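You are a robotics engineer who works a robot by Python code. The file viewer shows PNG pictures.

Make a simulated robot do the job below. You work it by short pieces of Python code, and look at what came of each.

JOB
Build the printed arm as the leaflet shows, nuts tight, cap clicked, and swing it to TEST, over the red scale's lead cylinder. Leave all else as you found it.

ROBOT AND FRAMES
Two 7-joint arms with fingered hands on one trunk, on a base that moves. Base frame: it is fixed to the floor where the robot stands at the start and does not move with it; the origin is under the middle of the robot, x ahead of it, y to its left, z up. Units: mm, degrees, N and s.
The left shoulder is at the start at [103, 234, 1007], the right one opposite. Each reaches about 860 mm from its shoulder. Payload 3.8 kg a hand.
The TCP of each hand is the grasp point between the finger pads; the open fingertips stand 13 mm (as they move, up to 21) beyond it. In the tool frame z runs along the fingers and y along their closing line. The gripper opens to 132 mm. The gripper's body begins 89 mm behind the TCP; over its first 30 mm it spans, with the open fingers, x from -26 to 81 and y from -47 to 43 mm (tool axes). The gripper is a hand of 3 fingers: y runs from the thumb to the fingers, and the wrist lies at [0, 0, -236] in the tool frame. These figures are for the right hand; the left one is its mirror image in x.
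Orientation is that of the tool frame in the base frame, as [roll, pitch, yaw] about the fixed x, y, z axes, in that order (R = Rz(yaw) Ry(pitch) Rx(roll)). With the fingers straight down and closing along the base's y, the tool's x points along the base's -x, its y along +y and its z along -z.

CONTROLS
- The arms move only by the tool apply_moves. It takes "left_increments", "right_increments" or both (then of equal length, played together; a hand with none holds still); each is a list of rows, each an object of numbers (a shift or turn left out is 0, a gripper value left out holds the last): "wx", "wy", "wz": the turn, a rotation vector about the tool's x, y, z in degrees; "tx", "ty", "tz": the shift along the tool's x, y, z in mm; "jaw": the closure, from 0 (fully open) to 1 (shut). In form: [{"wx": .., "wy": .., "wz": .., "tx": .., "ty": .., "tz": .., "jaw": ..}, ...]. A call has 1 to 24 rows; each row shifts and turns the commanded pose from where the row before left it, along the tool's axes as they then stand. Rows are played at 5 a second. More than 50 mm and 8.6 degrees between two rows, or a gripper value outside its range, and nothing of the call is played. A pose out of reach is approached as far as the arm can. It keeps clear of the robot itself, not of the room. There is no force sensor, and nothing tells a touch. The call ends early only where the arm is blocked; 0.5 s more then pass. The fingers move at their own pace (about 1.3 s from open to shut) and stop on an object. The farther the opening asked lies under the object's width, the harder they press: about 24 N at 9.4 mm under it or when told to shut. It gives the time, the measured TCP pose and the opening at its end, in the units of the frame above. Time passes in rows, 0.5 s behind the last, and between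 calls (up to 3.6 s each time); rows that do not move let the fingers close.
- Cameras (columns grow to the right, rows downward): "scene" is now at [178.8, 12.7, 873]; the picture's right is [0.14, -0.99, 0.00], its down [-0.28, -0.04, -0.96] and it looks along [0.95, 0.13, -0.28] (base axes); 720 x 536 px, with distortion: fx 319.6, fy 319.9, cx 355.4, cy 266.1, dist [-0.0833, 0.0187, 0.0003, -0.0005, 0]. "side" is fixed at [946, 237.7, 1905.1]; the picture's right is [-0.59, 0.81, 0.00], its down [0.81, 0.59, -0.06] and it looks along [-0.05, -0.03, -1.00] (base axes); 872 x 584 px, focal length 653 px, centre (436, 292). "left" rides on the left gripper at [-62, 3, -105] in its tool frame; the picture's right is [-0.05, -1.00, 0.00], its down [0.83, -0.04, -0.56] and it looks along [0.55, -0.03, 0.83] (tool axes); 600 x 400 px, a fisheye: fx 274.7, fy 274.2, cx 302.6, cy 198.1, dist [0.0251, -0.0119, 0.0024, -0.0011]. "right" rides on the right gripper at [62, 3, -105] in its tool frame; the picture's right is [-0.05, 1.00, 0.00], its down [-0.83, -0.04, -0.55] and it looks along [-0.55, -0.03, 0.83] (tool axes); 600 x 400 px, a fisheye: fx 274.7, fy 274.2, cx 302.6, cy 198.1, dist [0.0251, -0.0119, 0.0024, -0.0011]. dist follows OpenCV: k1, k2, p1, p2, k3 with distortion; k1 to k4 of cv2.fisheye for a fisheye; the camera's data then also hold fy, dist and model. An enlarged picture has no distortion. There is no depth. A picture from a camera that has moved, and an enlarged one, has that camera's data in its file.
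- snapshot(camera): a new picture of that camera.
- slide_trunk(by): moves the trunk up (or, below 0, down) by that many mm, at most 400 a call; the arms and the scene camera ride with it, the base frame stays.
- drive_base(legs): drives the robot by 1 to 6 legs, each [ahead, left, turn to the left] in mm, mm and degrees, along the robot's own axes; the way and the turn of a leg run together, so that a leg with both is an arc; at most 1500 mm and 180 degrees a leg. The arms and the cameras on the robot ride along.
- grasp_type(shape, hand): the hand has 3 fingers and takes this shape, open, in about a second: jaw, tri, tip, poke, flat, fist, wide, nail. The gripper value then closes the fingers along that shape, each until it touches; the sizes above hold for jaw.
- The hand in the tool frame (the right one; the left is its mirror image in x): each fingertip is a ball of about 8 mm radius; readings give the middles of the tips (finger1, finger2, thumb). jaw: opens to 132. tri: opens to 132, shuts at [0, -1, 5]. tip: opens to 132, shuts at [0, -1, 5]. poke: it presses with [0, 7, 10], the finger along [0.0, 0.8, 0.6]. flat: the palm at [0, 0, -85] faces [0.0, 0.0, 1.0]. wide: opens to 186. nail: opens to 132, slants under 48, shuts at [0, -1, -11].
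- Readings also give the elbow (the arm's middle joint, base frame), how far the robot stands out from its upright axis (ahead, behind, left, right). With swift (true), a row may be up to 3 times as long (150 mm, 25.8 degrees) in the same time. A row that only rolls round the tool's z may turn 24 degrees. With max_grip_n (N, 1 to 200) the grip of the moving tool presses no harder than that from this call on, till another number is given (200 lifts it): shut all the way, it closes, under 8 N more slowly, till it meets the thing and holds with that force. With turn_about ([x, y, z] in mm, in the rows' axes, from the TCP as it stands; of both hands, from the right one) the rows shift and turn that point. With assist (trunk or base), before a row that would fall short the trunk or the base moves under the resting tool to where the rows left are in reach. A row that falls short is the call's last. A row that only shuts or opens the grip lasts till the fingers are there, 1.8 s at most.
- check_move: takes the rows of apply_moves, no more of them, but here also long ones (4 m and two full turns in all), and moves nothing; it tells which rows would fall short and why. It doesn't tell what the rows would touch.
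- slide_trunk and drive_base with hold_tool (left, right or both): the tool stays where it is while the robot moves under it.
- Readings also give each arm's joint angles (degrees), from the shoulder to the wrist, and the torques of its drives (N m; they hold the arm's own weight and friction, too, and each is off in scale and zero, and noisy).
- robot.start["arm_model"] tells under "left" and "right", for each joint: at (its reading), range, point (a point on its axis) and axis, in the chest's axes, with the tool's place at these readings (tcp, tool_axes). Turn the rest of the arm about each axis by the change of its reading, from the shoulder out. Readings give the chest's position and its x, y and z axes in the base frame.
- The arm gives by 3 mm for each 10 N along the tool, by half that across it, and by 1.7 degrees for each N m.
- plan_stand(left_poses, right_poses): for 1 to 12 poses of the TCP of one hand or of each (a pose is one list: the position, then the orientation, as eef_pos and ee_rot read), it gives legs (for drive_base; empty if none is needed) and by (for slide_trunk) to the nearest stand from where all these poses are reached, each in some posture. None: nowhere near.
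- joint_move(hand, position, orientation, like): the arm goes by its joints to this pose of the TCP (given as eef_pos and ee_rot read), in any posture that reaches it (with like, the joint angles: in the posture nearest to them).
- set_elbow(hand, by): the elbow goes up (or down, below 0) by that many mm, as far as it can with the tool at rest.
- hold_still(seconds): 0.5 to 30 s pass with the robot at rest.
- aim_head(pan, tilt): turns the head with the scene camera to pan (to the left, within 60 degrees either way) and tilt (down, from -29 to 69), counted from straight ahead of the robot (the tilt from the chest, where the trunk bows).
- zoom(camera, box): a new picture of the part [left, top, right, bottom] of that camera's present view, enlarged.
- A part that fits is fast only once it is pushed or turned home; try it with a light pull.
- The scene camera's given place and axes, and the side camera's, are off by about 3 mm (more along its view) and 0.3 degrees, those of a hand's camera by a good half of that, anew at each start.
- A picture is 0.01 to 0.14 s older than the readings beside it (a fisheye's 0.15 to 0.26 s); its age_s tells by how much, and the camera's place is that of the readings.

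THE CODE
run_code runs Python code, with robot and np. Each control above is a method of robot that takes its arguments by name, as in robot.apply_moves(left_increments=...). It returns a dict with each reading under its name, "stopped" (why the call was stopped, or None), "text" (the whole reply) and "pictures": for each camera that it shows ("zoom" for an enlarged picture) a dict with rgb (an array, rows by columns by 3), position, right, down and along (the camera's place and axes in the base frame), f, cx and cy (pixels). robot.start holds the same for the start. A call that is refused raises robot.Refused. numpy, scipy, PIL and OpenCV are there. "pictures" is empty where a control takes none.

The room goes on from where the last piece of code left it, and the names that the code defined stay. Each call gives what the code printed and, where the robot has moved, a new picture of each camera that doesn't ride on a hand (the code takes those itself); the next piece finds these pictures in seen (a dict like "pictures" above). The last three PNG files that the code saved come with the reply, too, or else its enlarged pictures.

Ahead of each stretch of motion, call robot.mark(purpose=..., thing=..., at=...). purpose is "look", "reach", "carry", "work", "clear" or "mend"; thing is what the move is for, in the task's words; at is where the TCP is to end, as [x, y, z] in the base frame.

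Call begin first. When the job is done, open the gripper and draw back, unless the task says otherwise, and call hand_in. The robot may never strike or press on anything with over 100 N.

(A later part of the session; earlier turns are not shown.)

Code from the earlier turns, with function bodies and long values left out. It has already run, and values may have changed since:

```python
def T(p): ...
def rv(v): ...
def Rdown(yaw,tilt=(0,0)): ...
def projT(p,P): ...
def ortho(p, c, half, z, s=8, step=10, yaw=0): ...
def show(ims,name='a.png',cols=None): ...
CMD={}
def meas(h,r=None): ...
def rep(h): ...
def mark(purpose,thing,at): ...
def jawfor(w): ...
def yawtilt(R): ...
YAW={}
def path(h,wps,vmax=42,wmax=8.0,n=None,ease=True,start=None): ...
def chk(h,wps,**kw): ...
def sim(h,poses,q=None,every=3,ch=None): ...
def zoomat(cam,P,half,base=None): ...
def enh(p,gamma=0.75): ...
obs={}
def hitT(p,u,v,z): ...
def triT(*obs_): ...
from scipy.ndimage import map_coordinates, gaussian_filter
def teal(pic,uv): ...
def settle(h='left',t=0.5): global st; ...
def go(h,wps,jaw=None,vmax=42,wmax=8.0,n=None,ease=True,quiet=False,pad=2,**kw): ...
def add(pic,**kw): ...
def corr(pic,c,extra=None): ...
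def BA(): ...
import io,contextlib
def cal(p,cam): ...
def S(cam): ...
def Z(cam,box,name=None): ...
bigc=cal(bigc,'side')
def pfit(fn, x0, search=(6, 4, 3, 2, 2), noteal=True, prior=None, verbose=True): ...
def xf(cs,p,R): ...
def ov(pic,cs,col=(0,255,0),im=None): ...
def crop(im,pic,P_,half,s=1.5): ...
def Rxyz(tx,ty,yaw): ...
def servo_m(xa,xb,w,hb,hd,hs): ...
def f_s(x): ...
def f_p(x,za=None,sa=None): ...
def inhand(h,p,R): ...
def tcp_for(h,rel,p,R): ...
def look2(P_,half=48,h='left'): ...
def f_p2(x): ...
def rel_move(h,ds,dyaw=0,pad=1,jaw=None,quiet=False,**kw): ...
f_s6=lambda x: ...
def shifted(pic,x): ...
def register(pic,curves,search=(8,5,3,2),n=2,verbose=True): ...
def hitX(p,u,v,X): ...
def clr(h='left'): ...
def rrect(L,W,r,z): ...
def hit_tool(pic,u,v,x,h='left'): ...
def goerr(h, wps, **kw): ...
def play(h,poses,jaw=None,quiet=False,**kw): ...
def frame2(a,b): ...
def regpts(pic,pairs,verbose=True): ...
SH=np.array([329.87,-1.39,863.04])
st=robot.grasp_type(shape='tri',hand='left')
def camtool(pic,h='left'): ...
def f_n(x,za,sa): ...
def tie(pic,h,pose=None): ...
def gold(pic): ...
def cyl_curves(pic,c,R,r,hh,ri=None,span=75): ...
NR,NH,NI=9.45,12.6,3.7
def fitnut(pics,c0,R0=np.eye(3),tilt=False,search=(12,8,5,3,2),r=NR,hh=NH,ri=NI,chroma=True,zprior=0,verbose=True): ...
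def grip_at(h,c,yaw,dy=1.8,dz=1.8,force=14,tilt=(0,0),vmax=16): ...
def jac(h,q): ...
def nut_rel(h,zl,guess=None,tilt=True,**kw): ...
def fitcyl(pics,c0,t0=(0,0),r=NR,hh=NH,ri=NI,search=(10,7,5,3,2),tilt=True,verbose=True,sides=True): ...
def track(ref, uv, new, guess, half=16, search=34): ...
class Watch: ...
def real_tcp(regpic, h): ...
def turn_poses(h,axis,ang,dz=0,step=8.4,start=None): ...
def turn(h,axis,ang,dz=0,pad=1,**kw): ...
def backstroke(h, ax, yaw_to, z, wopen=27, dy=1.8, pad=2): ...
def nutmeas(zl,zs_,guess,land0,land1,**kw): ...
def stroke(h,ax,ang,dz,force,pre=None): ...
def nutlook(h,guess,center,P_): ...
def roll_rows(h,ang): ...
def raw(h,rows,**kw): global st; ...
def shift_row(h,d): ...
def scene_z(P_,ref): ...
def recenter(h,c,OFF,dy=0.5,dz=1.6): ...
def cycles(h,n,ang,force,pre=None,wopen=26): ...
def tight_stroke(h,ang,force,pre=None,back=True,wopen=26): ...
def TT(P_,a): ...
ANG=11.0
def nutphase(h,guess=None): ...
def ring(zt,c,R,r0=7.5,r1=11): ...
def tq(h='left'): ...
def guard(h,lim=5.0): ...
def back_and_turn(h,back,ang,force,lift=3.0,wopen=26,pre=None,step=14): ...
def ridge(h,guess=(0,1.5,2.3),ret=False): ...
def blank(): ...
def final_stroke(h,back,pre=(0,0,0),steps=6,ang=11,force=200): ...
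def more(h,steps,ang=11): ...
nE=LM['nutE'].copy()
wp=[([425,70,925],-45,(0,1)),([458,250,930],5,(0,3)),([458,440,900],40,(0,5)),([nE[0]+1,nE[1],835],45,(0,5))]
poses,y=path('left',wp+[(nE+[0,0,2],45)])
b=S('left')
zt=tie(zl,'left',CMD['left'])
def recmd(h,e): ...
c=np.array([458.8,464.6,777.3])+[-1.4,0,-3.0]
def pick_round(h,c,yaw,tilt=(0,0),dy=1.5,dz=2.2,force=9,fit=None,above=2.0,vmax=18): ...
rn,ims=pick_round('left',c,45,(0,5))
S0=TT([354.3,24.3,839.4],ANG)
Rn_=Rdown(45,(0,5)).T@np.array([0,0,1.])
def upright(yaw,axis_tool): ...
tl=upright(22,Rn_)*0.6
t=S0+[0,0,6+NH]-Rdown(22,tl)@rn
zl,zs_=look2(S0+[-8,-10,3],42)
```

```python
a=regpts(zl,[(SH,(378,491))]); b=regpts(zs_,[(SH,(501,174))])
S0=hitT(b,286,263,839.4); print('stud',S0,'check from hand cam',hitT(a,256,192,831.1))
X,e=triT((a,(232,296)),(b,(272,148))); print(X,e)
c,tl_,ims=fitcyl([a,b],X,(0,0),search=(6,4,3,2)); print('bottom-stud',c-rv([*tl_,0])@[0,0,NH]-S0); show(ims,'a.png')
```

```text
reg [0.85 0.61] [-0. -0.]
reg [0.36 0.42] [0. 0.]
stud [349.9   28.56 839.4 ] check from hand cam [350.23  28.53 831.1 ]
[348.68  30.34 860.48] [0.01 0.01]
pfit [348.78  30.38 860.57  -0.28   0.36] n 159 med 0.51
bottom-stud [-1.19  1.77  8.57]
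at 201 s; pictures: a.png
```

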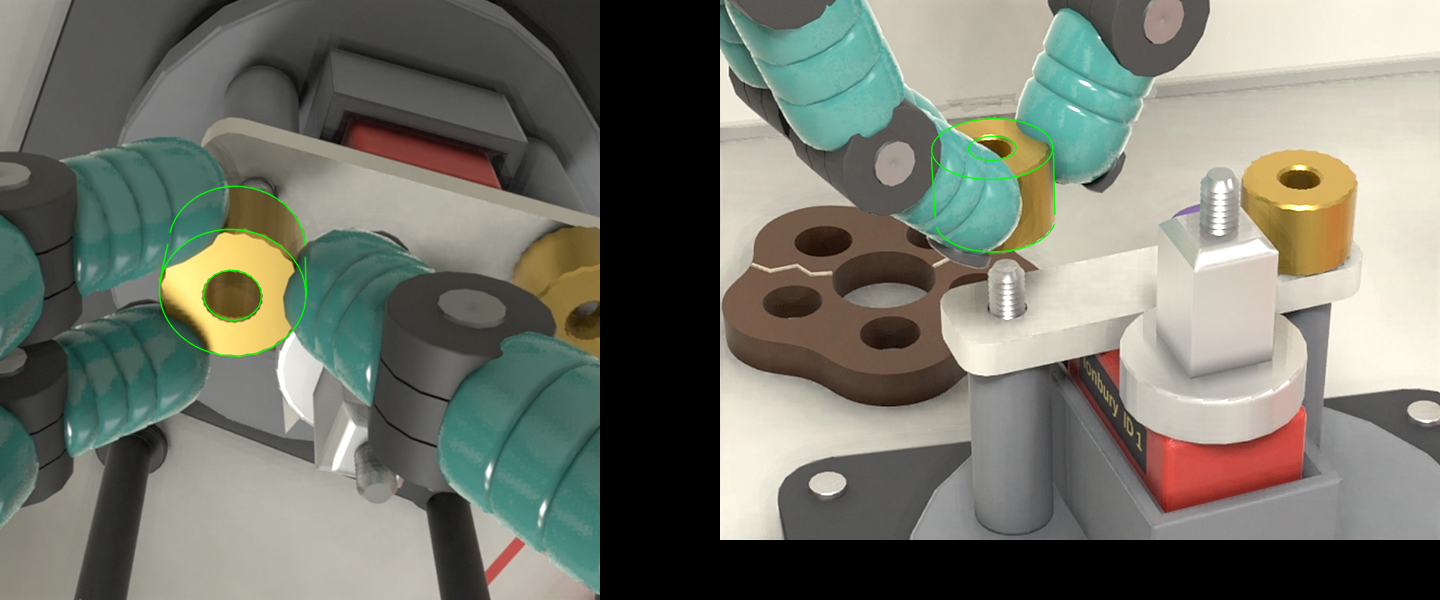

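```python
S0=np.array([350.05,28.55,839.4])
W=Watch('left',S0+[-8,-10,3],42,(zl,zs_),[[(SH,(378,491))],[(SH,(501,174))]],[((232,296),(272,148))])
def seat(W,target,hh,depth,hover=2.0,tol=0.8,bias=(0,0,0),press=2.0):
    h=W.h; o=W.X[0]-target-[0,0,hh]+bias
    for k in range(3):
        if np.linalg.norm(o[:2])<tol and o[2]<hover+1.5: break
        d=np.array([-o[0],-o[1],min(hover-o[2],0.5)]); rel_move(h,[d*0.6,d*0.4],pad=2,quiet=True); o=W.update()[0]-target-[0,0,hh]+bias; print('off',o.round(2))
    n=int(np.ceil((o[2]+depth)/2.0)); dz=-(o[2]+depth)/n
    rel_move(h,[(-0.7*o[0],-0.7*o[1],dz)]+[(0,0,dz)]*(n-1),pad=2,quiet=True); o=W.update()[0]-target-[0,0,hh]+bias; print('off',o.round(2)); tq(h)
    return o
o=seat(W,S0,NH,5.5); W.view()
```

```text
held [348.68  30.34 860.48] miss 0.01
  scores [0.94, 0.91, 0.96, 0.98]
  held [349.21  26.99 853.76] miss 0.03
off [-0.84 -1.56  1.76]
  scores [0.99, 0.99, 0.99, 0.99]
  held [350.73  27.15 853.84] miss 0.14
off [ 0.68 -1.4   1.84]
  scores [0.99, 0.98, 0.98, 0.99]
  held [349.91  28.82 853.62] miss 0.05
off [-0.14  0.27  1.62]
  scores [0.98, 0.98, 0.96, 0.92]
  held [349.37  28.49 847.75] miss 0.08
off [-0.68 -0.06 -4.25]
  torques [10.44, 3.08, 6.28, 0.18, -0.01, 0.15, 0.08] lag 0.2 err [-0.4  0.4  2.8] [[-12.5, 10.5, 5.5], [11.5, 12.2, 3.6], [0.1, -13.4, 4.7]]
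at 205 s; pictures: scene, side, a.png
```

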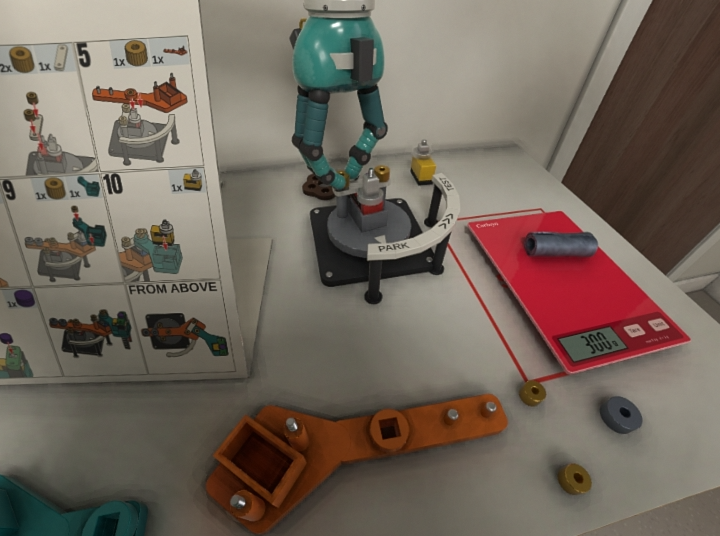

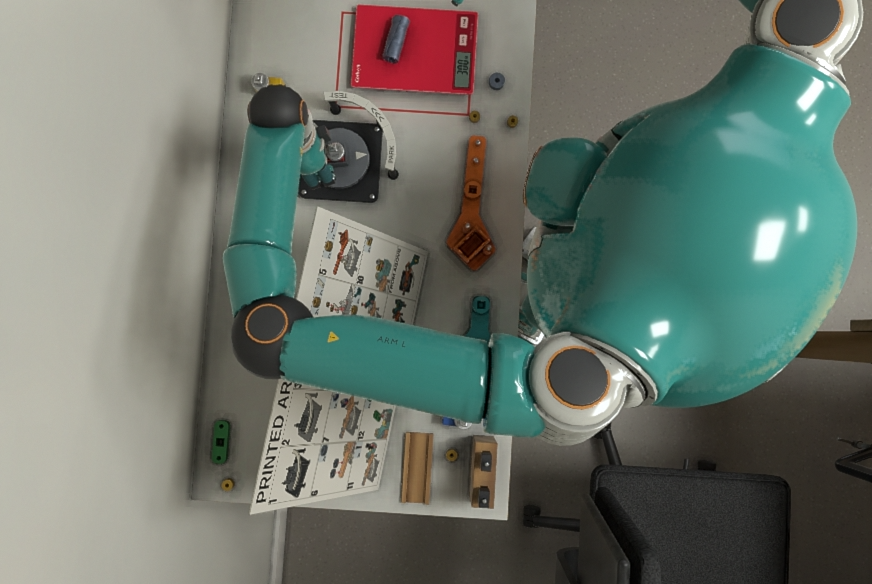

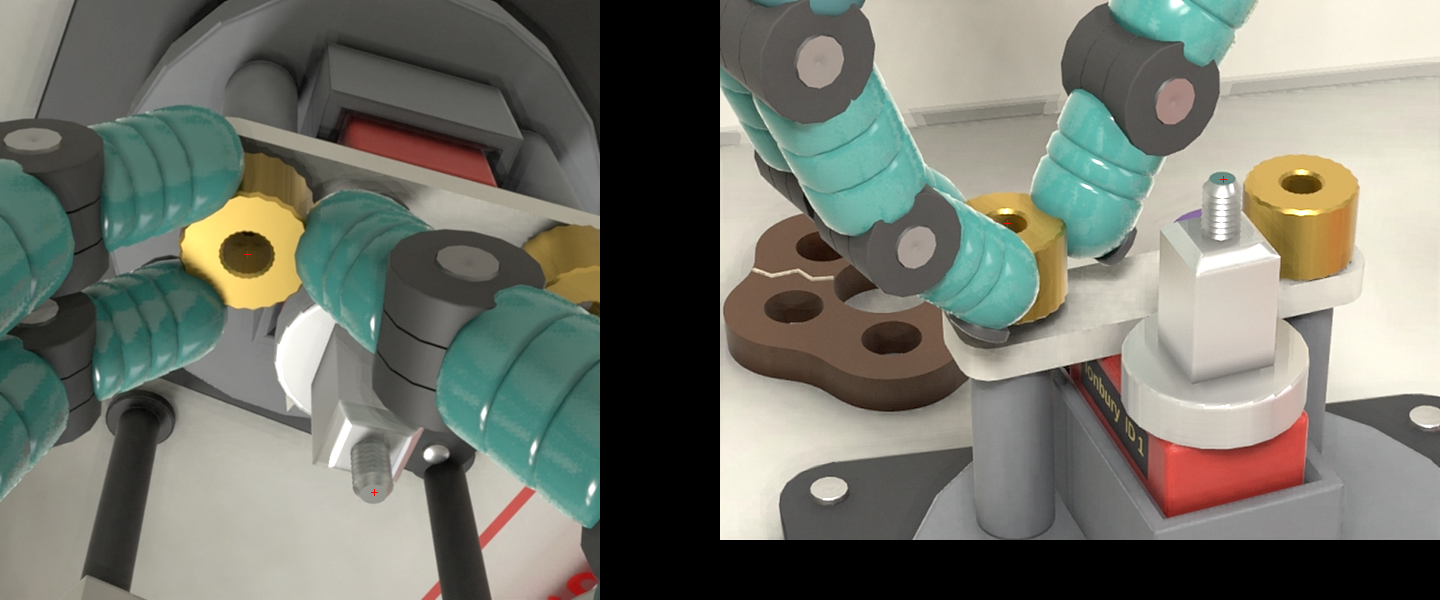

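```python
mark('work','nut',S0+[0,0,8])
pr_=real_tcp(W.reg[0],'left'); X=W.X[0]; rn=CMD['left'][1].T@(X-pr_); off=pr_-CMD['left'][0]; print('real-cmd',off.round(1),'in tool',rn.round(1))
ax=CMD['left'][0]+CMD['left'][1]@rn
turn('left',ax,-18,0,pad=0,quiet=True)
def backstroke(h,ax,yaw_to,z,wopen=27,dy=0.8,pad=2):
    p,R=CMD[h]; y0=YAW[h]; t0=yawtilt(R)[1]; r0=Rdown(y0).T@(np.array([ax[0],ax[1],p[2]])-p); n=int(np.ceil(abs(yaw_to-y0)/8.2)); ps=[(p,R)]
    for i in range(1,n+1):
        f=i/n; y=y0+(yaw_to-y0)*f; rr=r0*(1-f)+np.array([0,dy,0])*f
        ps.append((np.array([ax[0],ax[1],p[2]+(z-p[2])*f])-Rdown(y)@rr,Rdown(y,t0*(1-f))))
    play(h,ps+[ps[-1]]*pad,jaw=[jawfor(wopen)]+[None]*(n+pad),quiet=True); YAW[h]=yaw_to
backstroke('left',ax,79,848.2-0.8); rep('left')
def nut_cmd(h,guess):
    zt=tie(zoomat(h,meas(h)[0]+[0,0,-6],42),h,CMD[h]); c,_,ims=fitnut([zt],guess,verbose=False,search=(16,10,6,3,2)); return c,zt,ims
c,zt,ims=nut_cmd('left',np.array([ax[0],ax[1],847.0])); print('nut-cmd',(c-CMD['left'][0]).round(1),'meas tcp',meas('left')[0].round(1))
show([ims[0],enh(zoomat('scene',S0+[-8,-10,3],42))],'a.png')
```

```text
real-cmd [-0.9 -0.6  3.2] in tool [0.  1.3 3.9]
left p [352.5  29.1 849.3] yaw 78.9 zax [ 0. -0. -1.] err [1.5 0.2 1.9] [-0.2 -0.2 -0.1] w 26.8 t 209.9 stopped None
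   q [88.0, 47.7, -90.6, 89.7, -89.5, 69.6, 78.8] elb [ 321.  312. 1188.] tips [[-12.1, 22.4, 6.1], [11.7, 21.2, 4.8], [0.2, -23.1, 3.8]]
nut-cmd [-1.5 -0.1 -0.6] meas tcp [352.5  29.1 849.3]
at 210 s; pictures: scene, side, a.png
```

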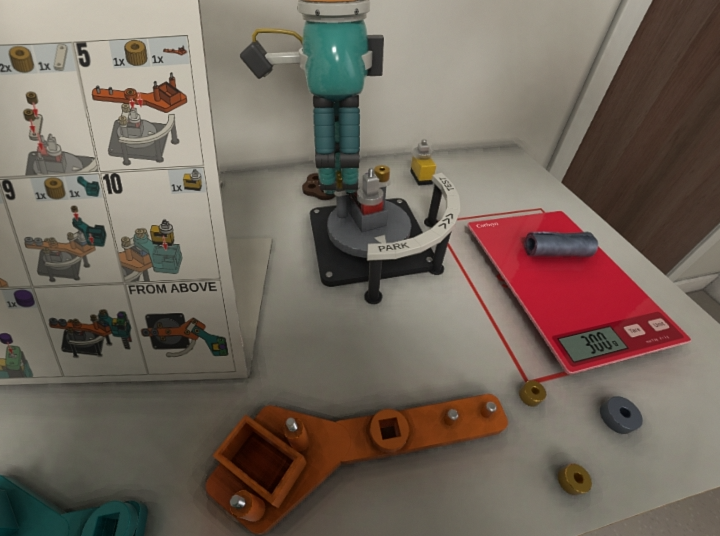

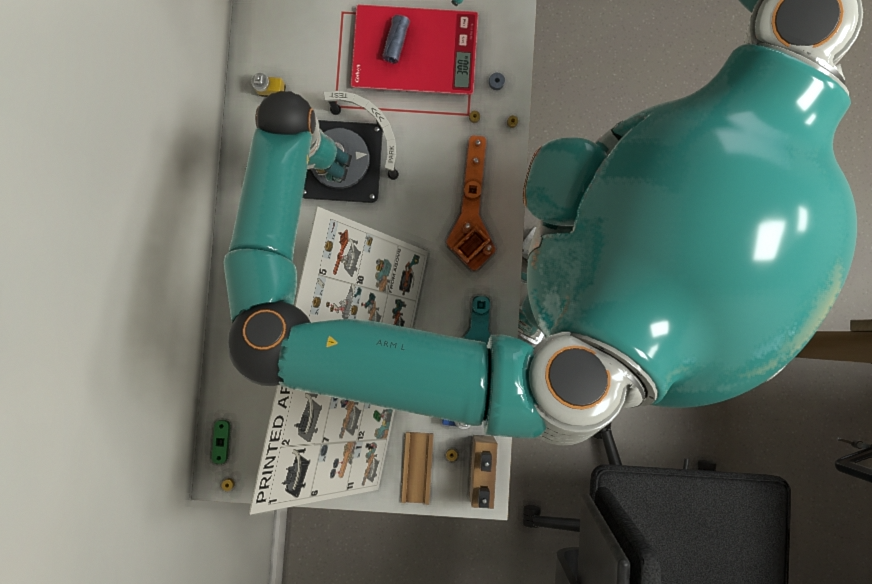

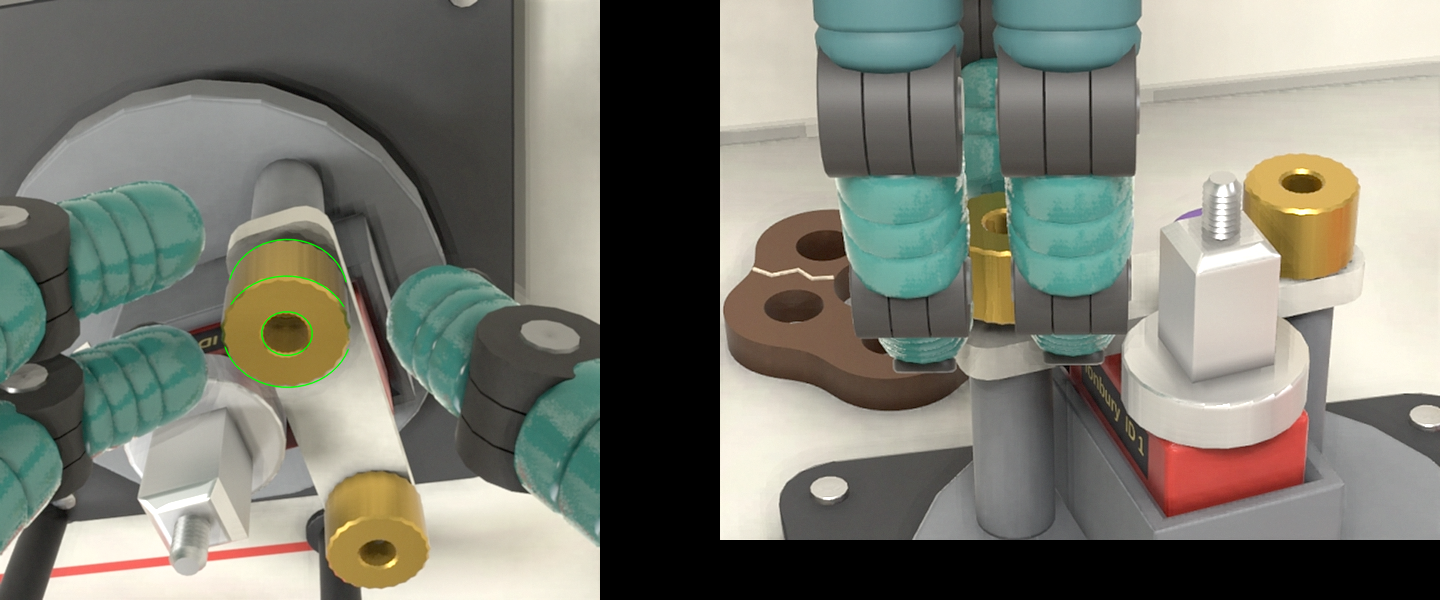

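```python
def nut_bottom_z(axis,land,ref):
    # height of the nut's near lower edge from the head camera; land=(P), ref=(pic,uv)
    z=zoomat('scene',(np.array(axis)+land)/2,42); u,sc=track(ref[0],ref[1],z,projT(z,land)[0],16,24); z=regpts(z,[(land,u)],verbose=False)
    im=np.asarray(z['rgb']).astype(float); g=((im[...,0]-im[...,2])/(im.sum(-1)+30)>0.16)&(im[...,0]>im[...,1])
    v=T(z['position'])-axis; v[2]=0; v/=np.linalg.norm(v); a0=np.arctan2(v[1],v[0]); zs_=np.arange(axis[2]+8,axis[2]-14,-0.05); res=[]
    for da in np.radians(np.arange(-40,41,4)):
        P_=np.c_[np.full(len(zs_),axis[0]+NR*np.cos(a0+da)),np.full(len(zs_),axis[1]+NR*np.sin(a0+da)),zs_]; uv=projT(z,P_)
        m=map_coordinates(g.astype(float),[uv[:,1]-.5,uv[:,0]-.5],order=1)>0.5
        if m.sum()>60:
            i=np.where(m)[0].max(); 
            if not teal(z,uv[min(i+8,len(uv)-1)][None])[0]: res.append(zs_[i])
    return (np.median(res) if res else np.nan),len(res),sc
zz=zoomat('scene',S0+[-8,-10,3],42); SR=(zz,np.array([502,179.])); print(nut_bottom_z(S0,SH,SR))
def run_down(h,ncalls,ang,axis,land,ref,lift=0,force=14,zreal=None,per=2,dy=0.6):
    global c
    for k in range(ncalls):
        d=c-CMD[h][1]@np.array([0,dy,0])-CMD[h][0]; d[2]=0
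        if zreal is not None: d[2]=np.clip(zreal-meas(h)[0][2],-1.5,1.5)*0.6
        d[:2]*=0.6; rows=[shift_row(h,d)] if np.linalg.norm(d)>0.8 else []
        for i in range(per):
            rows+=[dict(jaw=1.0)]+roll_rows(h,-ang)+[dict(jaw=jawfor(26))]+([dict(tz=-lift)] if lift else [])+roll_rows(h,ang)+([dict(tz=lift)] if lift else [])
        raw(h,rows+[dict(tz=0.0)]*min(2,24-len(rows)) if len(rows)<=24 else rows+[dict(tz=0.0)]*2,max_grip_n=force); guard(h,4.5)
        c,zt,ims=nut_cmd(h,c); zb=nut_bottom_z(axis,land,ref) if ref else None
        print('nut-cmd',(c-CMD[h][0]).round(1),'tcp z %.1f'%meas(h)[0][2],'bottom',np.round(zb,2) if zb else '')
        assert np.linalg.norm((c-CMD[h][0])[:2])<4.5
    return ims
raw('left',[dict(wz=-4.0)])
ims=run_down('left',6,82,S0,SH,SR,zreal=848.3); show([ims[0]],'a.png')
```

```text
(np.float64(834.8000000000114), 10, 0.9878406524658203)
nut-cmd [-1.6  0.1 -1.7] tcp z 848.6 bottom [834.3   11.     0.99]
nut-cmd [-2.1  0.5 -1.8] tcp z 850.2 bottom [833.9   11.     0.99]
nut-cmd [-1.   0.4 -1.7] tcp z 849.6 bottom [833.55  11.     0.98]
nut-cmd [-1.4 -0.2 -0.7] tcp z 847.8 bottom [833.25  11.     0.98]
nut-cmd [-0.7 -0.1 -0.7] tcp z 847.4 bottom [832.8   10.     0.99]
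nut-cmd [-0.8 -0.4 -0.6] tcp z 846.0 bottom [832.48  10.     0.98]
at 258 s; pictures: scene, side, a.png
```

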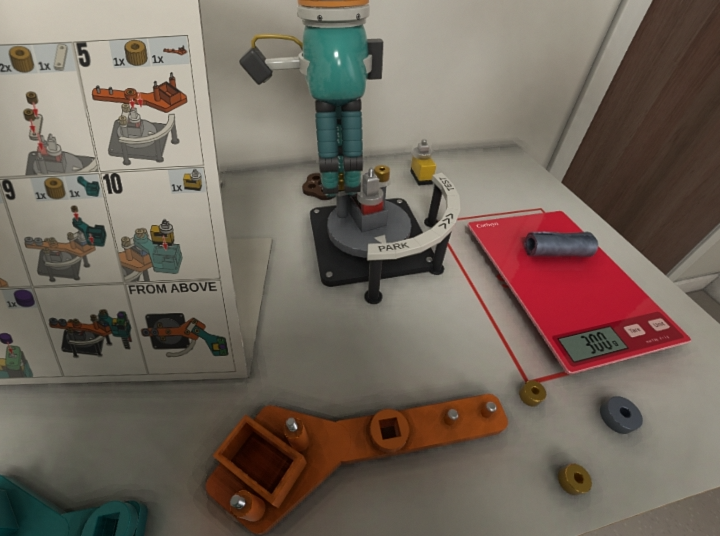

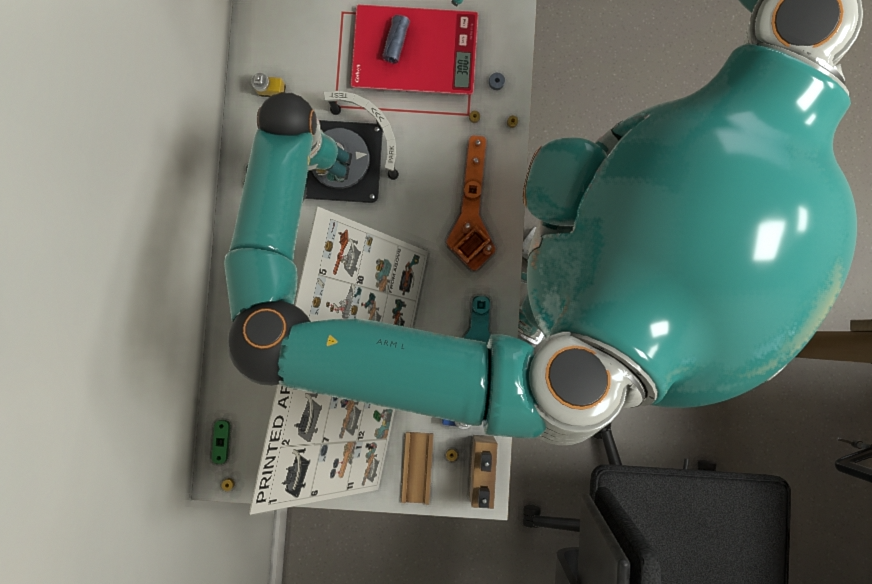

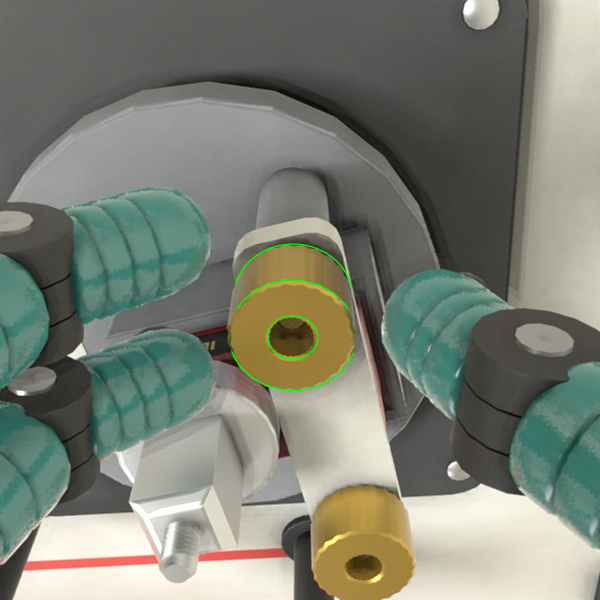

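```python
raw('left',[dict(tz=-1.2)])
ims=run_down('left',3,82,S0,SH,SR,lift=2.5,zreal=847.2,force=18)
def tighten(h,ang,axis,land,ref,maxn=6,lift=2.5,dy=0.6):
    # firm strokes; ends gripping. stops when the wrist torque shows the seat
    global c
    for k in range(maxn):
        n=int(np.ceil(ang/14))
        raw(h,([dict(tz=lift)] if k else [])+[dict(jaw=1.0)]+[dict(wz=ang/n)]*n,max_grip_n=200); guard(h,5.5); t=st[h+'_joint torques'][6]; tq(h)
        if abs(t-TZ[h])>0.15: return True
        raw(h,[dict(jaw=jawfor(26)),dict(tz=-lift)]+roll_rows(h,ang)); guard(h,4.5)
    raw(h,[dict(tz=lift)]); return False
TZ={'left':0.04,'right':0.12}
print(tighten('left',80,S0,SH,SR)); blank()
```

```text
nut-cmd [-0.5 -0.7 -2.5] tcp z 847.3 bottom [832.15  11.     0.97]
nut-cmd [-1.2  1.  -5.3] tcp z 850.8 bottom [831.8   12.     0.99]
nut-cmd [-1.1 -0.6 -3.3] tcp z 847.8 bottom [831.55  11.     0.99]
  torques [10.12, 4.21, 6.58, 1.68, 0.71, 1.19, -0.01] lag -0.3 err [ 2.1 -2.9  0.7] [[-12.0, -3.6, -0.3], [12.1, 12.1, 3.7], [-0.3, -13.1, 3.3]]
  torques [11.33, 4.35, 8.14, 1.23, 0.39, 0.61, -0.01] lag 0.0 err [2.5 0.4 1.3] [[-12.1, 5.5, 3.5], [13.0, 8.0, 3.9], [-0.7, -15.8, 3.3]]
  torques [10.75, 3.98, 6.0, 1.79, 0.57, 1.3, 0.03] lag -0.2 err [ 1.8 -1.5  1.3] [[-12.2, 8.3, 4.2], [12.0, 10.1, 5.2], [-0.4, -13.5, 3.6]]
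  torques [10.84, 3.56, 7.64, 1.14, 0.28, 0.69, -0.04] lag -0.3 err [ 1.3 -0.7 -0.1] [[-11.3, 6.1, 4.5], [11.8, 9.6, 4.2], [0.0, -15.0, 3.2]]
  torques [10.42, 3.65, 6.74, 1.43, 0.22, 0.56, 0.01] lag -0.2 err [ 1.3 -1.9  0.7] [[-12.2, 7.0, 4.3], [12.1, 10.1, 4.0], [0.3, -14.4, 3.0]]
  torques [7.79, 2.72, 4.09, 2.25, 0.39, 0.65, -0.2] lag 0.4 err [ 2.9 -1.   4.6] [[-12.3, -2.0, 1.1], [12.6, 10.7, 4.7], [0.3, -6.5, 1.0]]
True
at 312 s; pictures: scene, side, a.png
```

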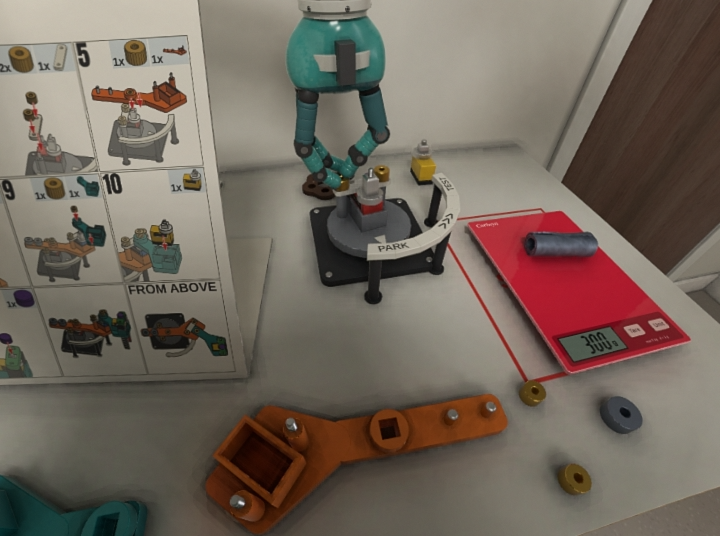

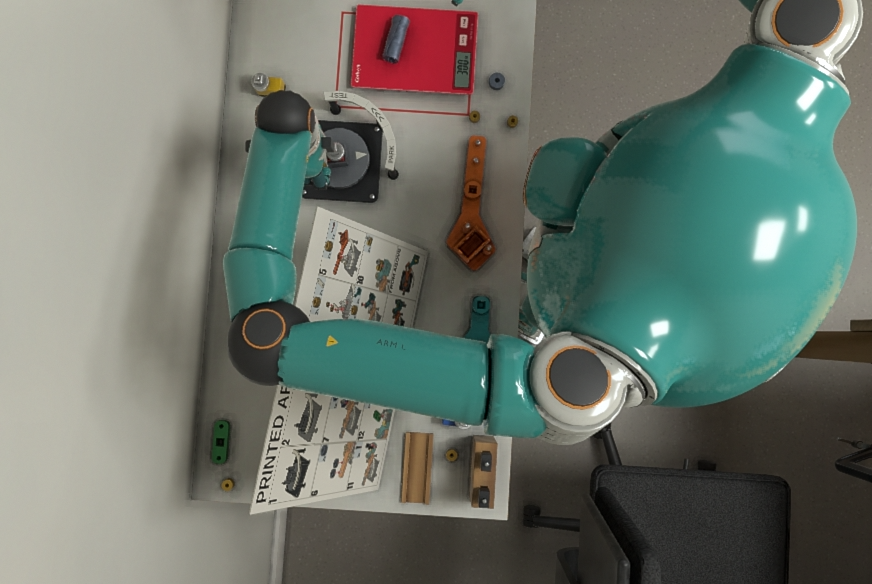

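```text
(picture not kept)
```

```python
def finish(h,back,ang=11,steps=6,dz=1.8,dy=1.2,lift=2.0):
    global c
    raw(h,[dict(jaw=jawfor(26)),dict(tz=-lift)]+roll_rows(h,back)+[dict(tz=0.0)]*2); guard(h)
    c,zt,ims=nut_cmd(h,CMD[h][0]+[0,0,-4.5]); d=c-CMD[h][1]@np.array([0,dy,0])+[0,0,dz]-CMD[h][0]; print('shift',d.round(1),'tcp z',meas(h)[0][2].round(1)); assert np.linalg.norm(d)<8
    raw(h,[shift_row(h,d),dict(tz=0.0),dict(jaw=1.0),dict(tz=0.0)],max_grip_n=200); tq(h); print('  z',meas(h)[0][2].round(1))
    with contextlib.redirect_stdout(io.StringIO()): ph=ridge(h)
    still=0; tot=0
    for k in range(steps):
        raw(h,[dict(wz=ang/2)]*2+[dict(tz=0.0)]*2); guard(h,6)
        with contextlib.redirect_stdout(io.StringIO()): p2=ridge(h)
        d=(ph-p2+2.5)%15-2.5; ph=p2; tot+=d; print('  nut turned %.1f of %d'%(d,ang),'tq',st[h+'_joint torques'][6],'w',st[h+'_grip_width'],'z',meas(h)[0][2].round(1))
        still=still+1 if d<2.5 else 0
        if still>=3 and k>=3: break
    return tot,still,ang*(k+1)
r_=finish('left',70); print(r_)
if r_[1]<3: r_=finish('left',r_[2]); print(r_)
show([enh(nutphase('left')[0])],'a.png')
```

```text
shift [ 1.3 -0.9 -4.3] tcp z 849.9
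  torques [10.85, 2.95, 7.84, 1.03, 0.32, 0.38, 0.1] lag 0.0 err [ 0.3 -1.5  1.7] [[-11.2, 10.4, 5.0], [12.0, 11.1, 5.0], [-0.1, -14.0, 3.8]]
  z 845.4
  nut turned 4.3 of 11 tq 0.0 w 8.0 z 845.3
  nut turned -1.4 of 11 tq -0.16 w 6.5 z 845.4
  nut turned 4.3 of 11 tq -0.26 w 6.5 z 845.3
left p [353.1  24.2 850.9] yaw 28.7 zax [ 0.01 -0.01 -1.  ] err [ 2.2 -4.9  7.2] [-0.8 -0.3 -0.3] w 3.1 t 320.3 stopped None
   q [88.2, 47.4, -90.7, 89.2, -89.4, 69.0, 28.4] elb [ 318.  306. 1188.] tips [[-12.1, 9.4, 7.2], [12.6, -6.0, -2.2], [-0.4, -3.0, -0.3]]
Traceback (most recent call last):
  File "code91", line 16, in <module>
    r_=finish('left',70); print(r_)
  File "code91", line 10, in finish
    raw(h,[dict(wz=ang/2)]*2+[dict(tz=0.0)]*2); guard(h,6)
                                                ~~~~~^^^^^
  File "code77", line 4, in guard
    if np.linalg.norm(e[:2])>lim or abs(e[2])>lim+1: rep(h); raise RuntimeError('deflected')
                                                             ^^^^^^^^^^^^^^^^^^^^^^^^^^^^^^^
RuntimeError: deflected
at 320 s; pictures: scene, side, 523_zoom.png, 526_zoom.png, 529_zoom.png
```

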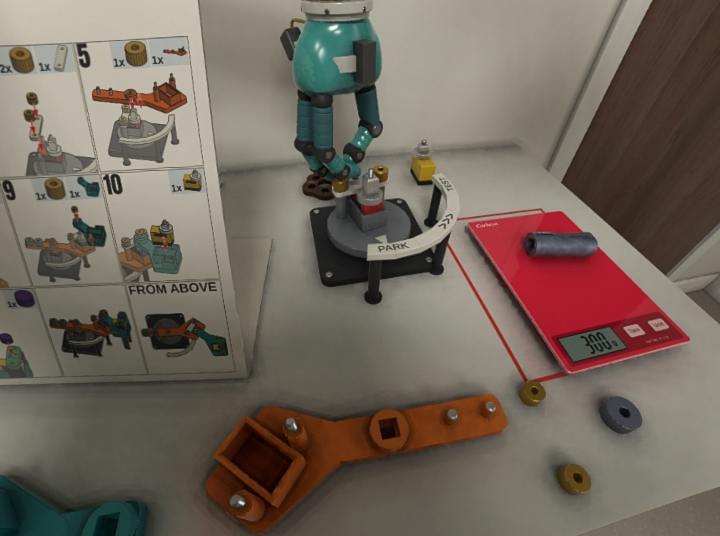

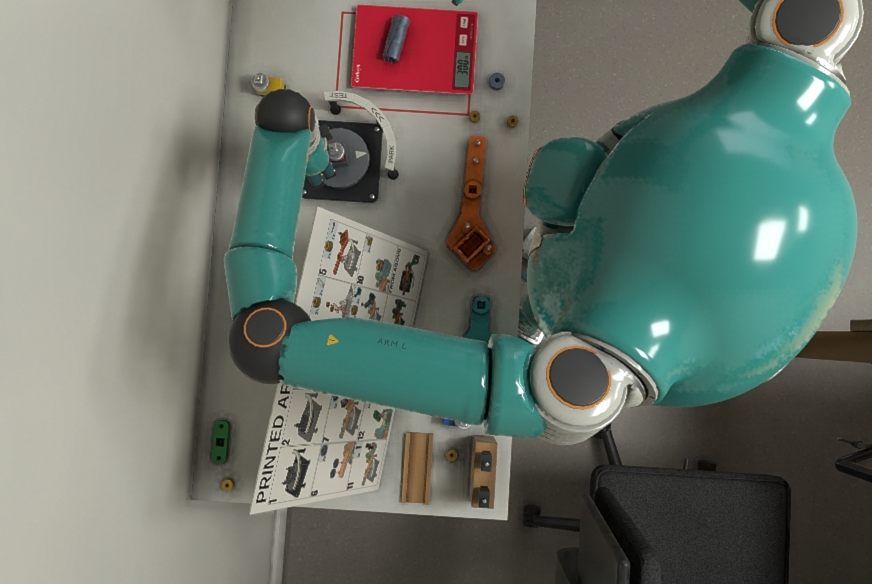

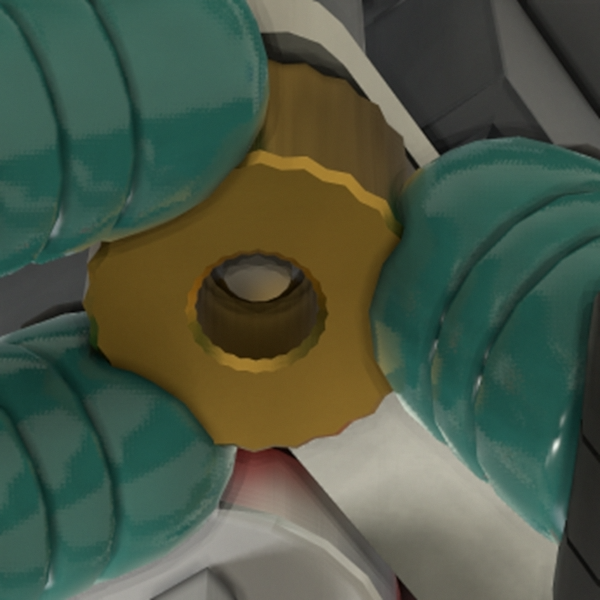

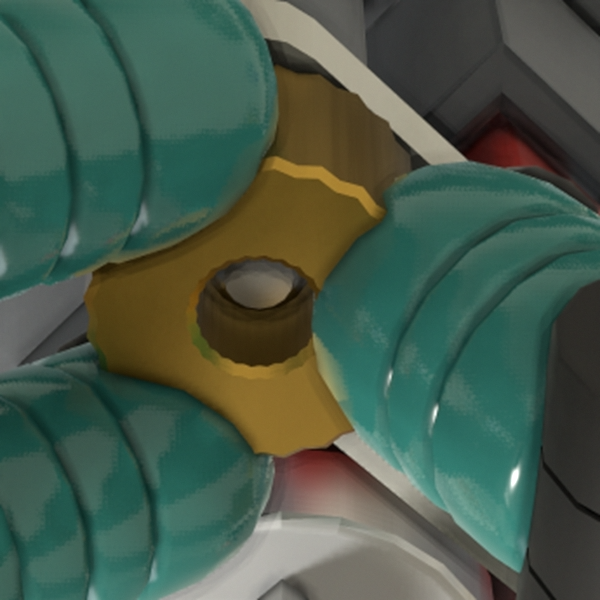

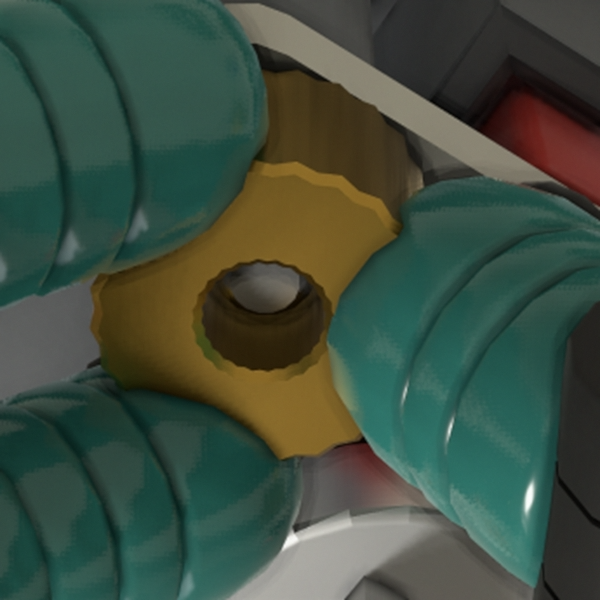

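```python
mark('work','nut',S0+[0,0,6])
def thumb_low(yaw,deg=3.5):
    a=np.radians(yaw); return (deg*np.cos(a),deg*np.sin(a))   # turn about the camera direction: lowers the thumb side
print((Rdown(70,thumb_low(70))@np.array([0,-15,0]))[2])
def finish(h,yaw0,ang=11,steps=6,dz=1.6,dy=1.2,lift=2.0,force=28,guess=None):
    global c
    raw(h,[dict(jaw=jawfor(27)),dict(tz=-lift)])
    p=CMD[h][0]; go(h,[(p,yaw0,thumb_low(yaw0))],ease=False,quiet=True); guard(h)
    c,zt,ims=nut_cmd(h,CMD[h][0]+[0,0,-2-lift] if guess is None else guess); d=c-CMD[h][1]@np.array([0,dy,0])+[0,0,dz]-CMD[h][0]; print('shift',d.round(1),'tcp z',meas(h)[0][2].round(1)); assert np.linalg.norm(d)<8
    raw(h,[shift_row(h,d),dict(tz=0.0),dict(jaw=1.0),dict(tz=0.0)],max_grip_n=force); tq(h); print('  z',meas(h)[0][2].round(1))
    with contextlib.redirect_stdout(io.StringIO()): ph=ridge(h)
    still=0; tot=0
    for k in range(steps):
        turn(h,c,-ang,pad=2,quiet=True)
        if np.linalg.norm(meas(h)[0]-CMD[h][0])>6.5: print('  slid off'); break
        with contextlib.redirect_stdout(io.StringIO()): p2=ridge(h)
        d=(ph-p2+2.5)%15-2.5; ph=p2; tot+=d; print('  nut turned %.1f of %d'%(d,ang),'tq',st[h+'_joint torques'][6],'w',st[h+'_grip_width'],'z',meas(h)[0][2].round(1))
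        still=still+1 if d<2.5 else 0
        if still>=3 and k>=3: break
    return tot,still
print(finish('left',72,lift=3)); show([enh(nutphase('left')[0])],'a.png')
```

```text
-0.915728093022853
shift [-2.2  1.1 -2.4] tcp z 847.3
  torques [11.02, 2.86, 7.78, 0.87, 0.41, 0.34, 0.07] lag 0.2 err [ 3.6 -1.5  1.2] [[-11.8, 10.0, 4.4], [12.0, 11.8, 5.1], [0.7, -13.2, 3.0]]
  z 845.6
  nut turned 7.8 of 11 tq -0.1 w 8.5 z 845.2
  nut turned 0.1 of 11 tq -0.12 w 8.1 z 845.5
  nut turned -2.5 of 11 tq -0.04 w 7.7 z 845.2
  nut turned -0.2 of 11 tq -0.08 w 6.9 z 845.7
(np.float64(5.237939559273752), 3)
at 330 s; pictures: scene, side, a.png
```

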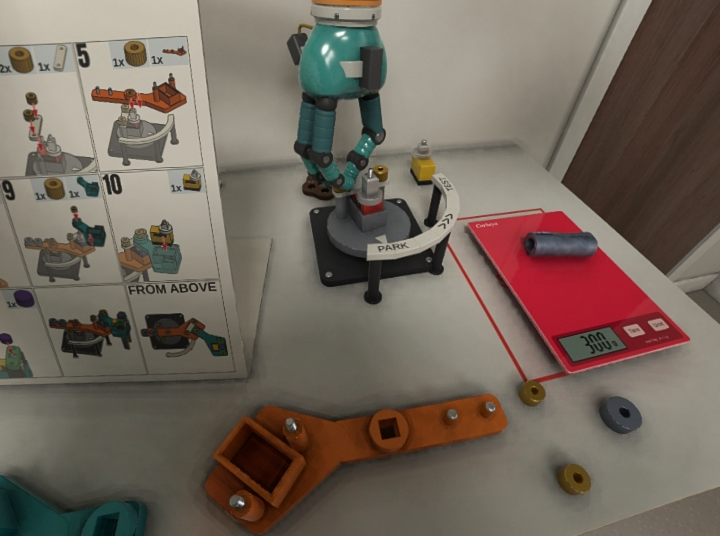

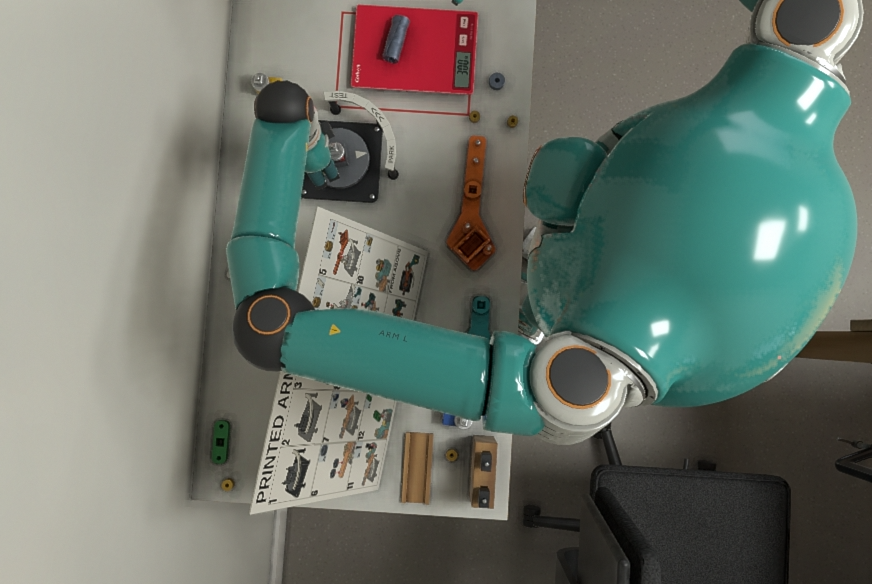

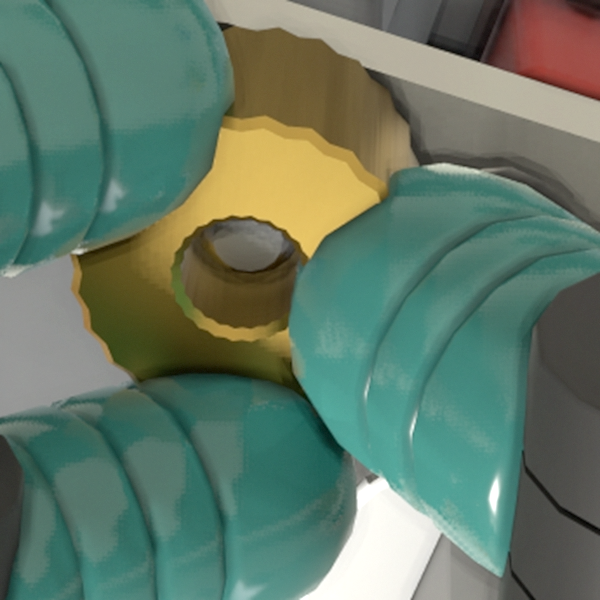

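```python
mark('clear','nut',[345,30,900])
raw('left',[dict(jaw=jawfor(30)),shift_row('left',[0,0,12]),shift_row('left',[-3,2,28]),shift_row('left',[-5,0,12]),dict(tz=0.),dict(tz=0.)])
zl,zs_=look2([340,0,835],50); obs['nuts_on']=(zl,zs_)
show([enh(zl),enh(zs_)],'a.png')
show([np.hstack([ortho(bigc,(93,-5),55,774.8,7,yaw=88),ortho(bigc,(93,125),55,774.8,7,yaw=88)])],'b.png')
chk('left',[([200,40,900],0,(0,0)),([97,55,830],-92),([95,55,773],-92)]);
```

```text
18 every row is in reach
left fingertips at the last pose, as now bent (base frame): [[726.0, 127.0, 769.0], [747.0, 139.0, 769.0], [713.0, 174.0, 770.0]]
at 332 s; pictures: scene, side, a.png, b.png
```

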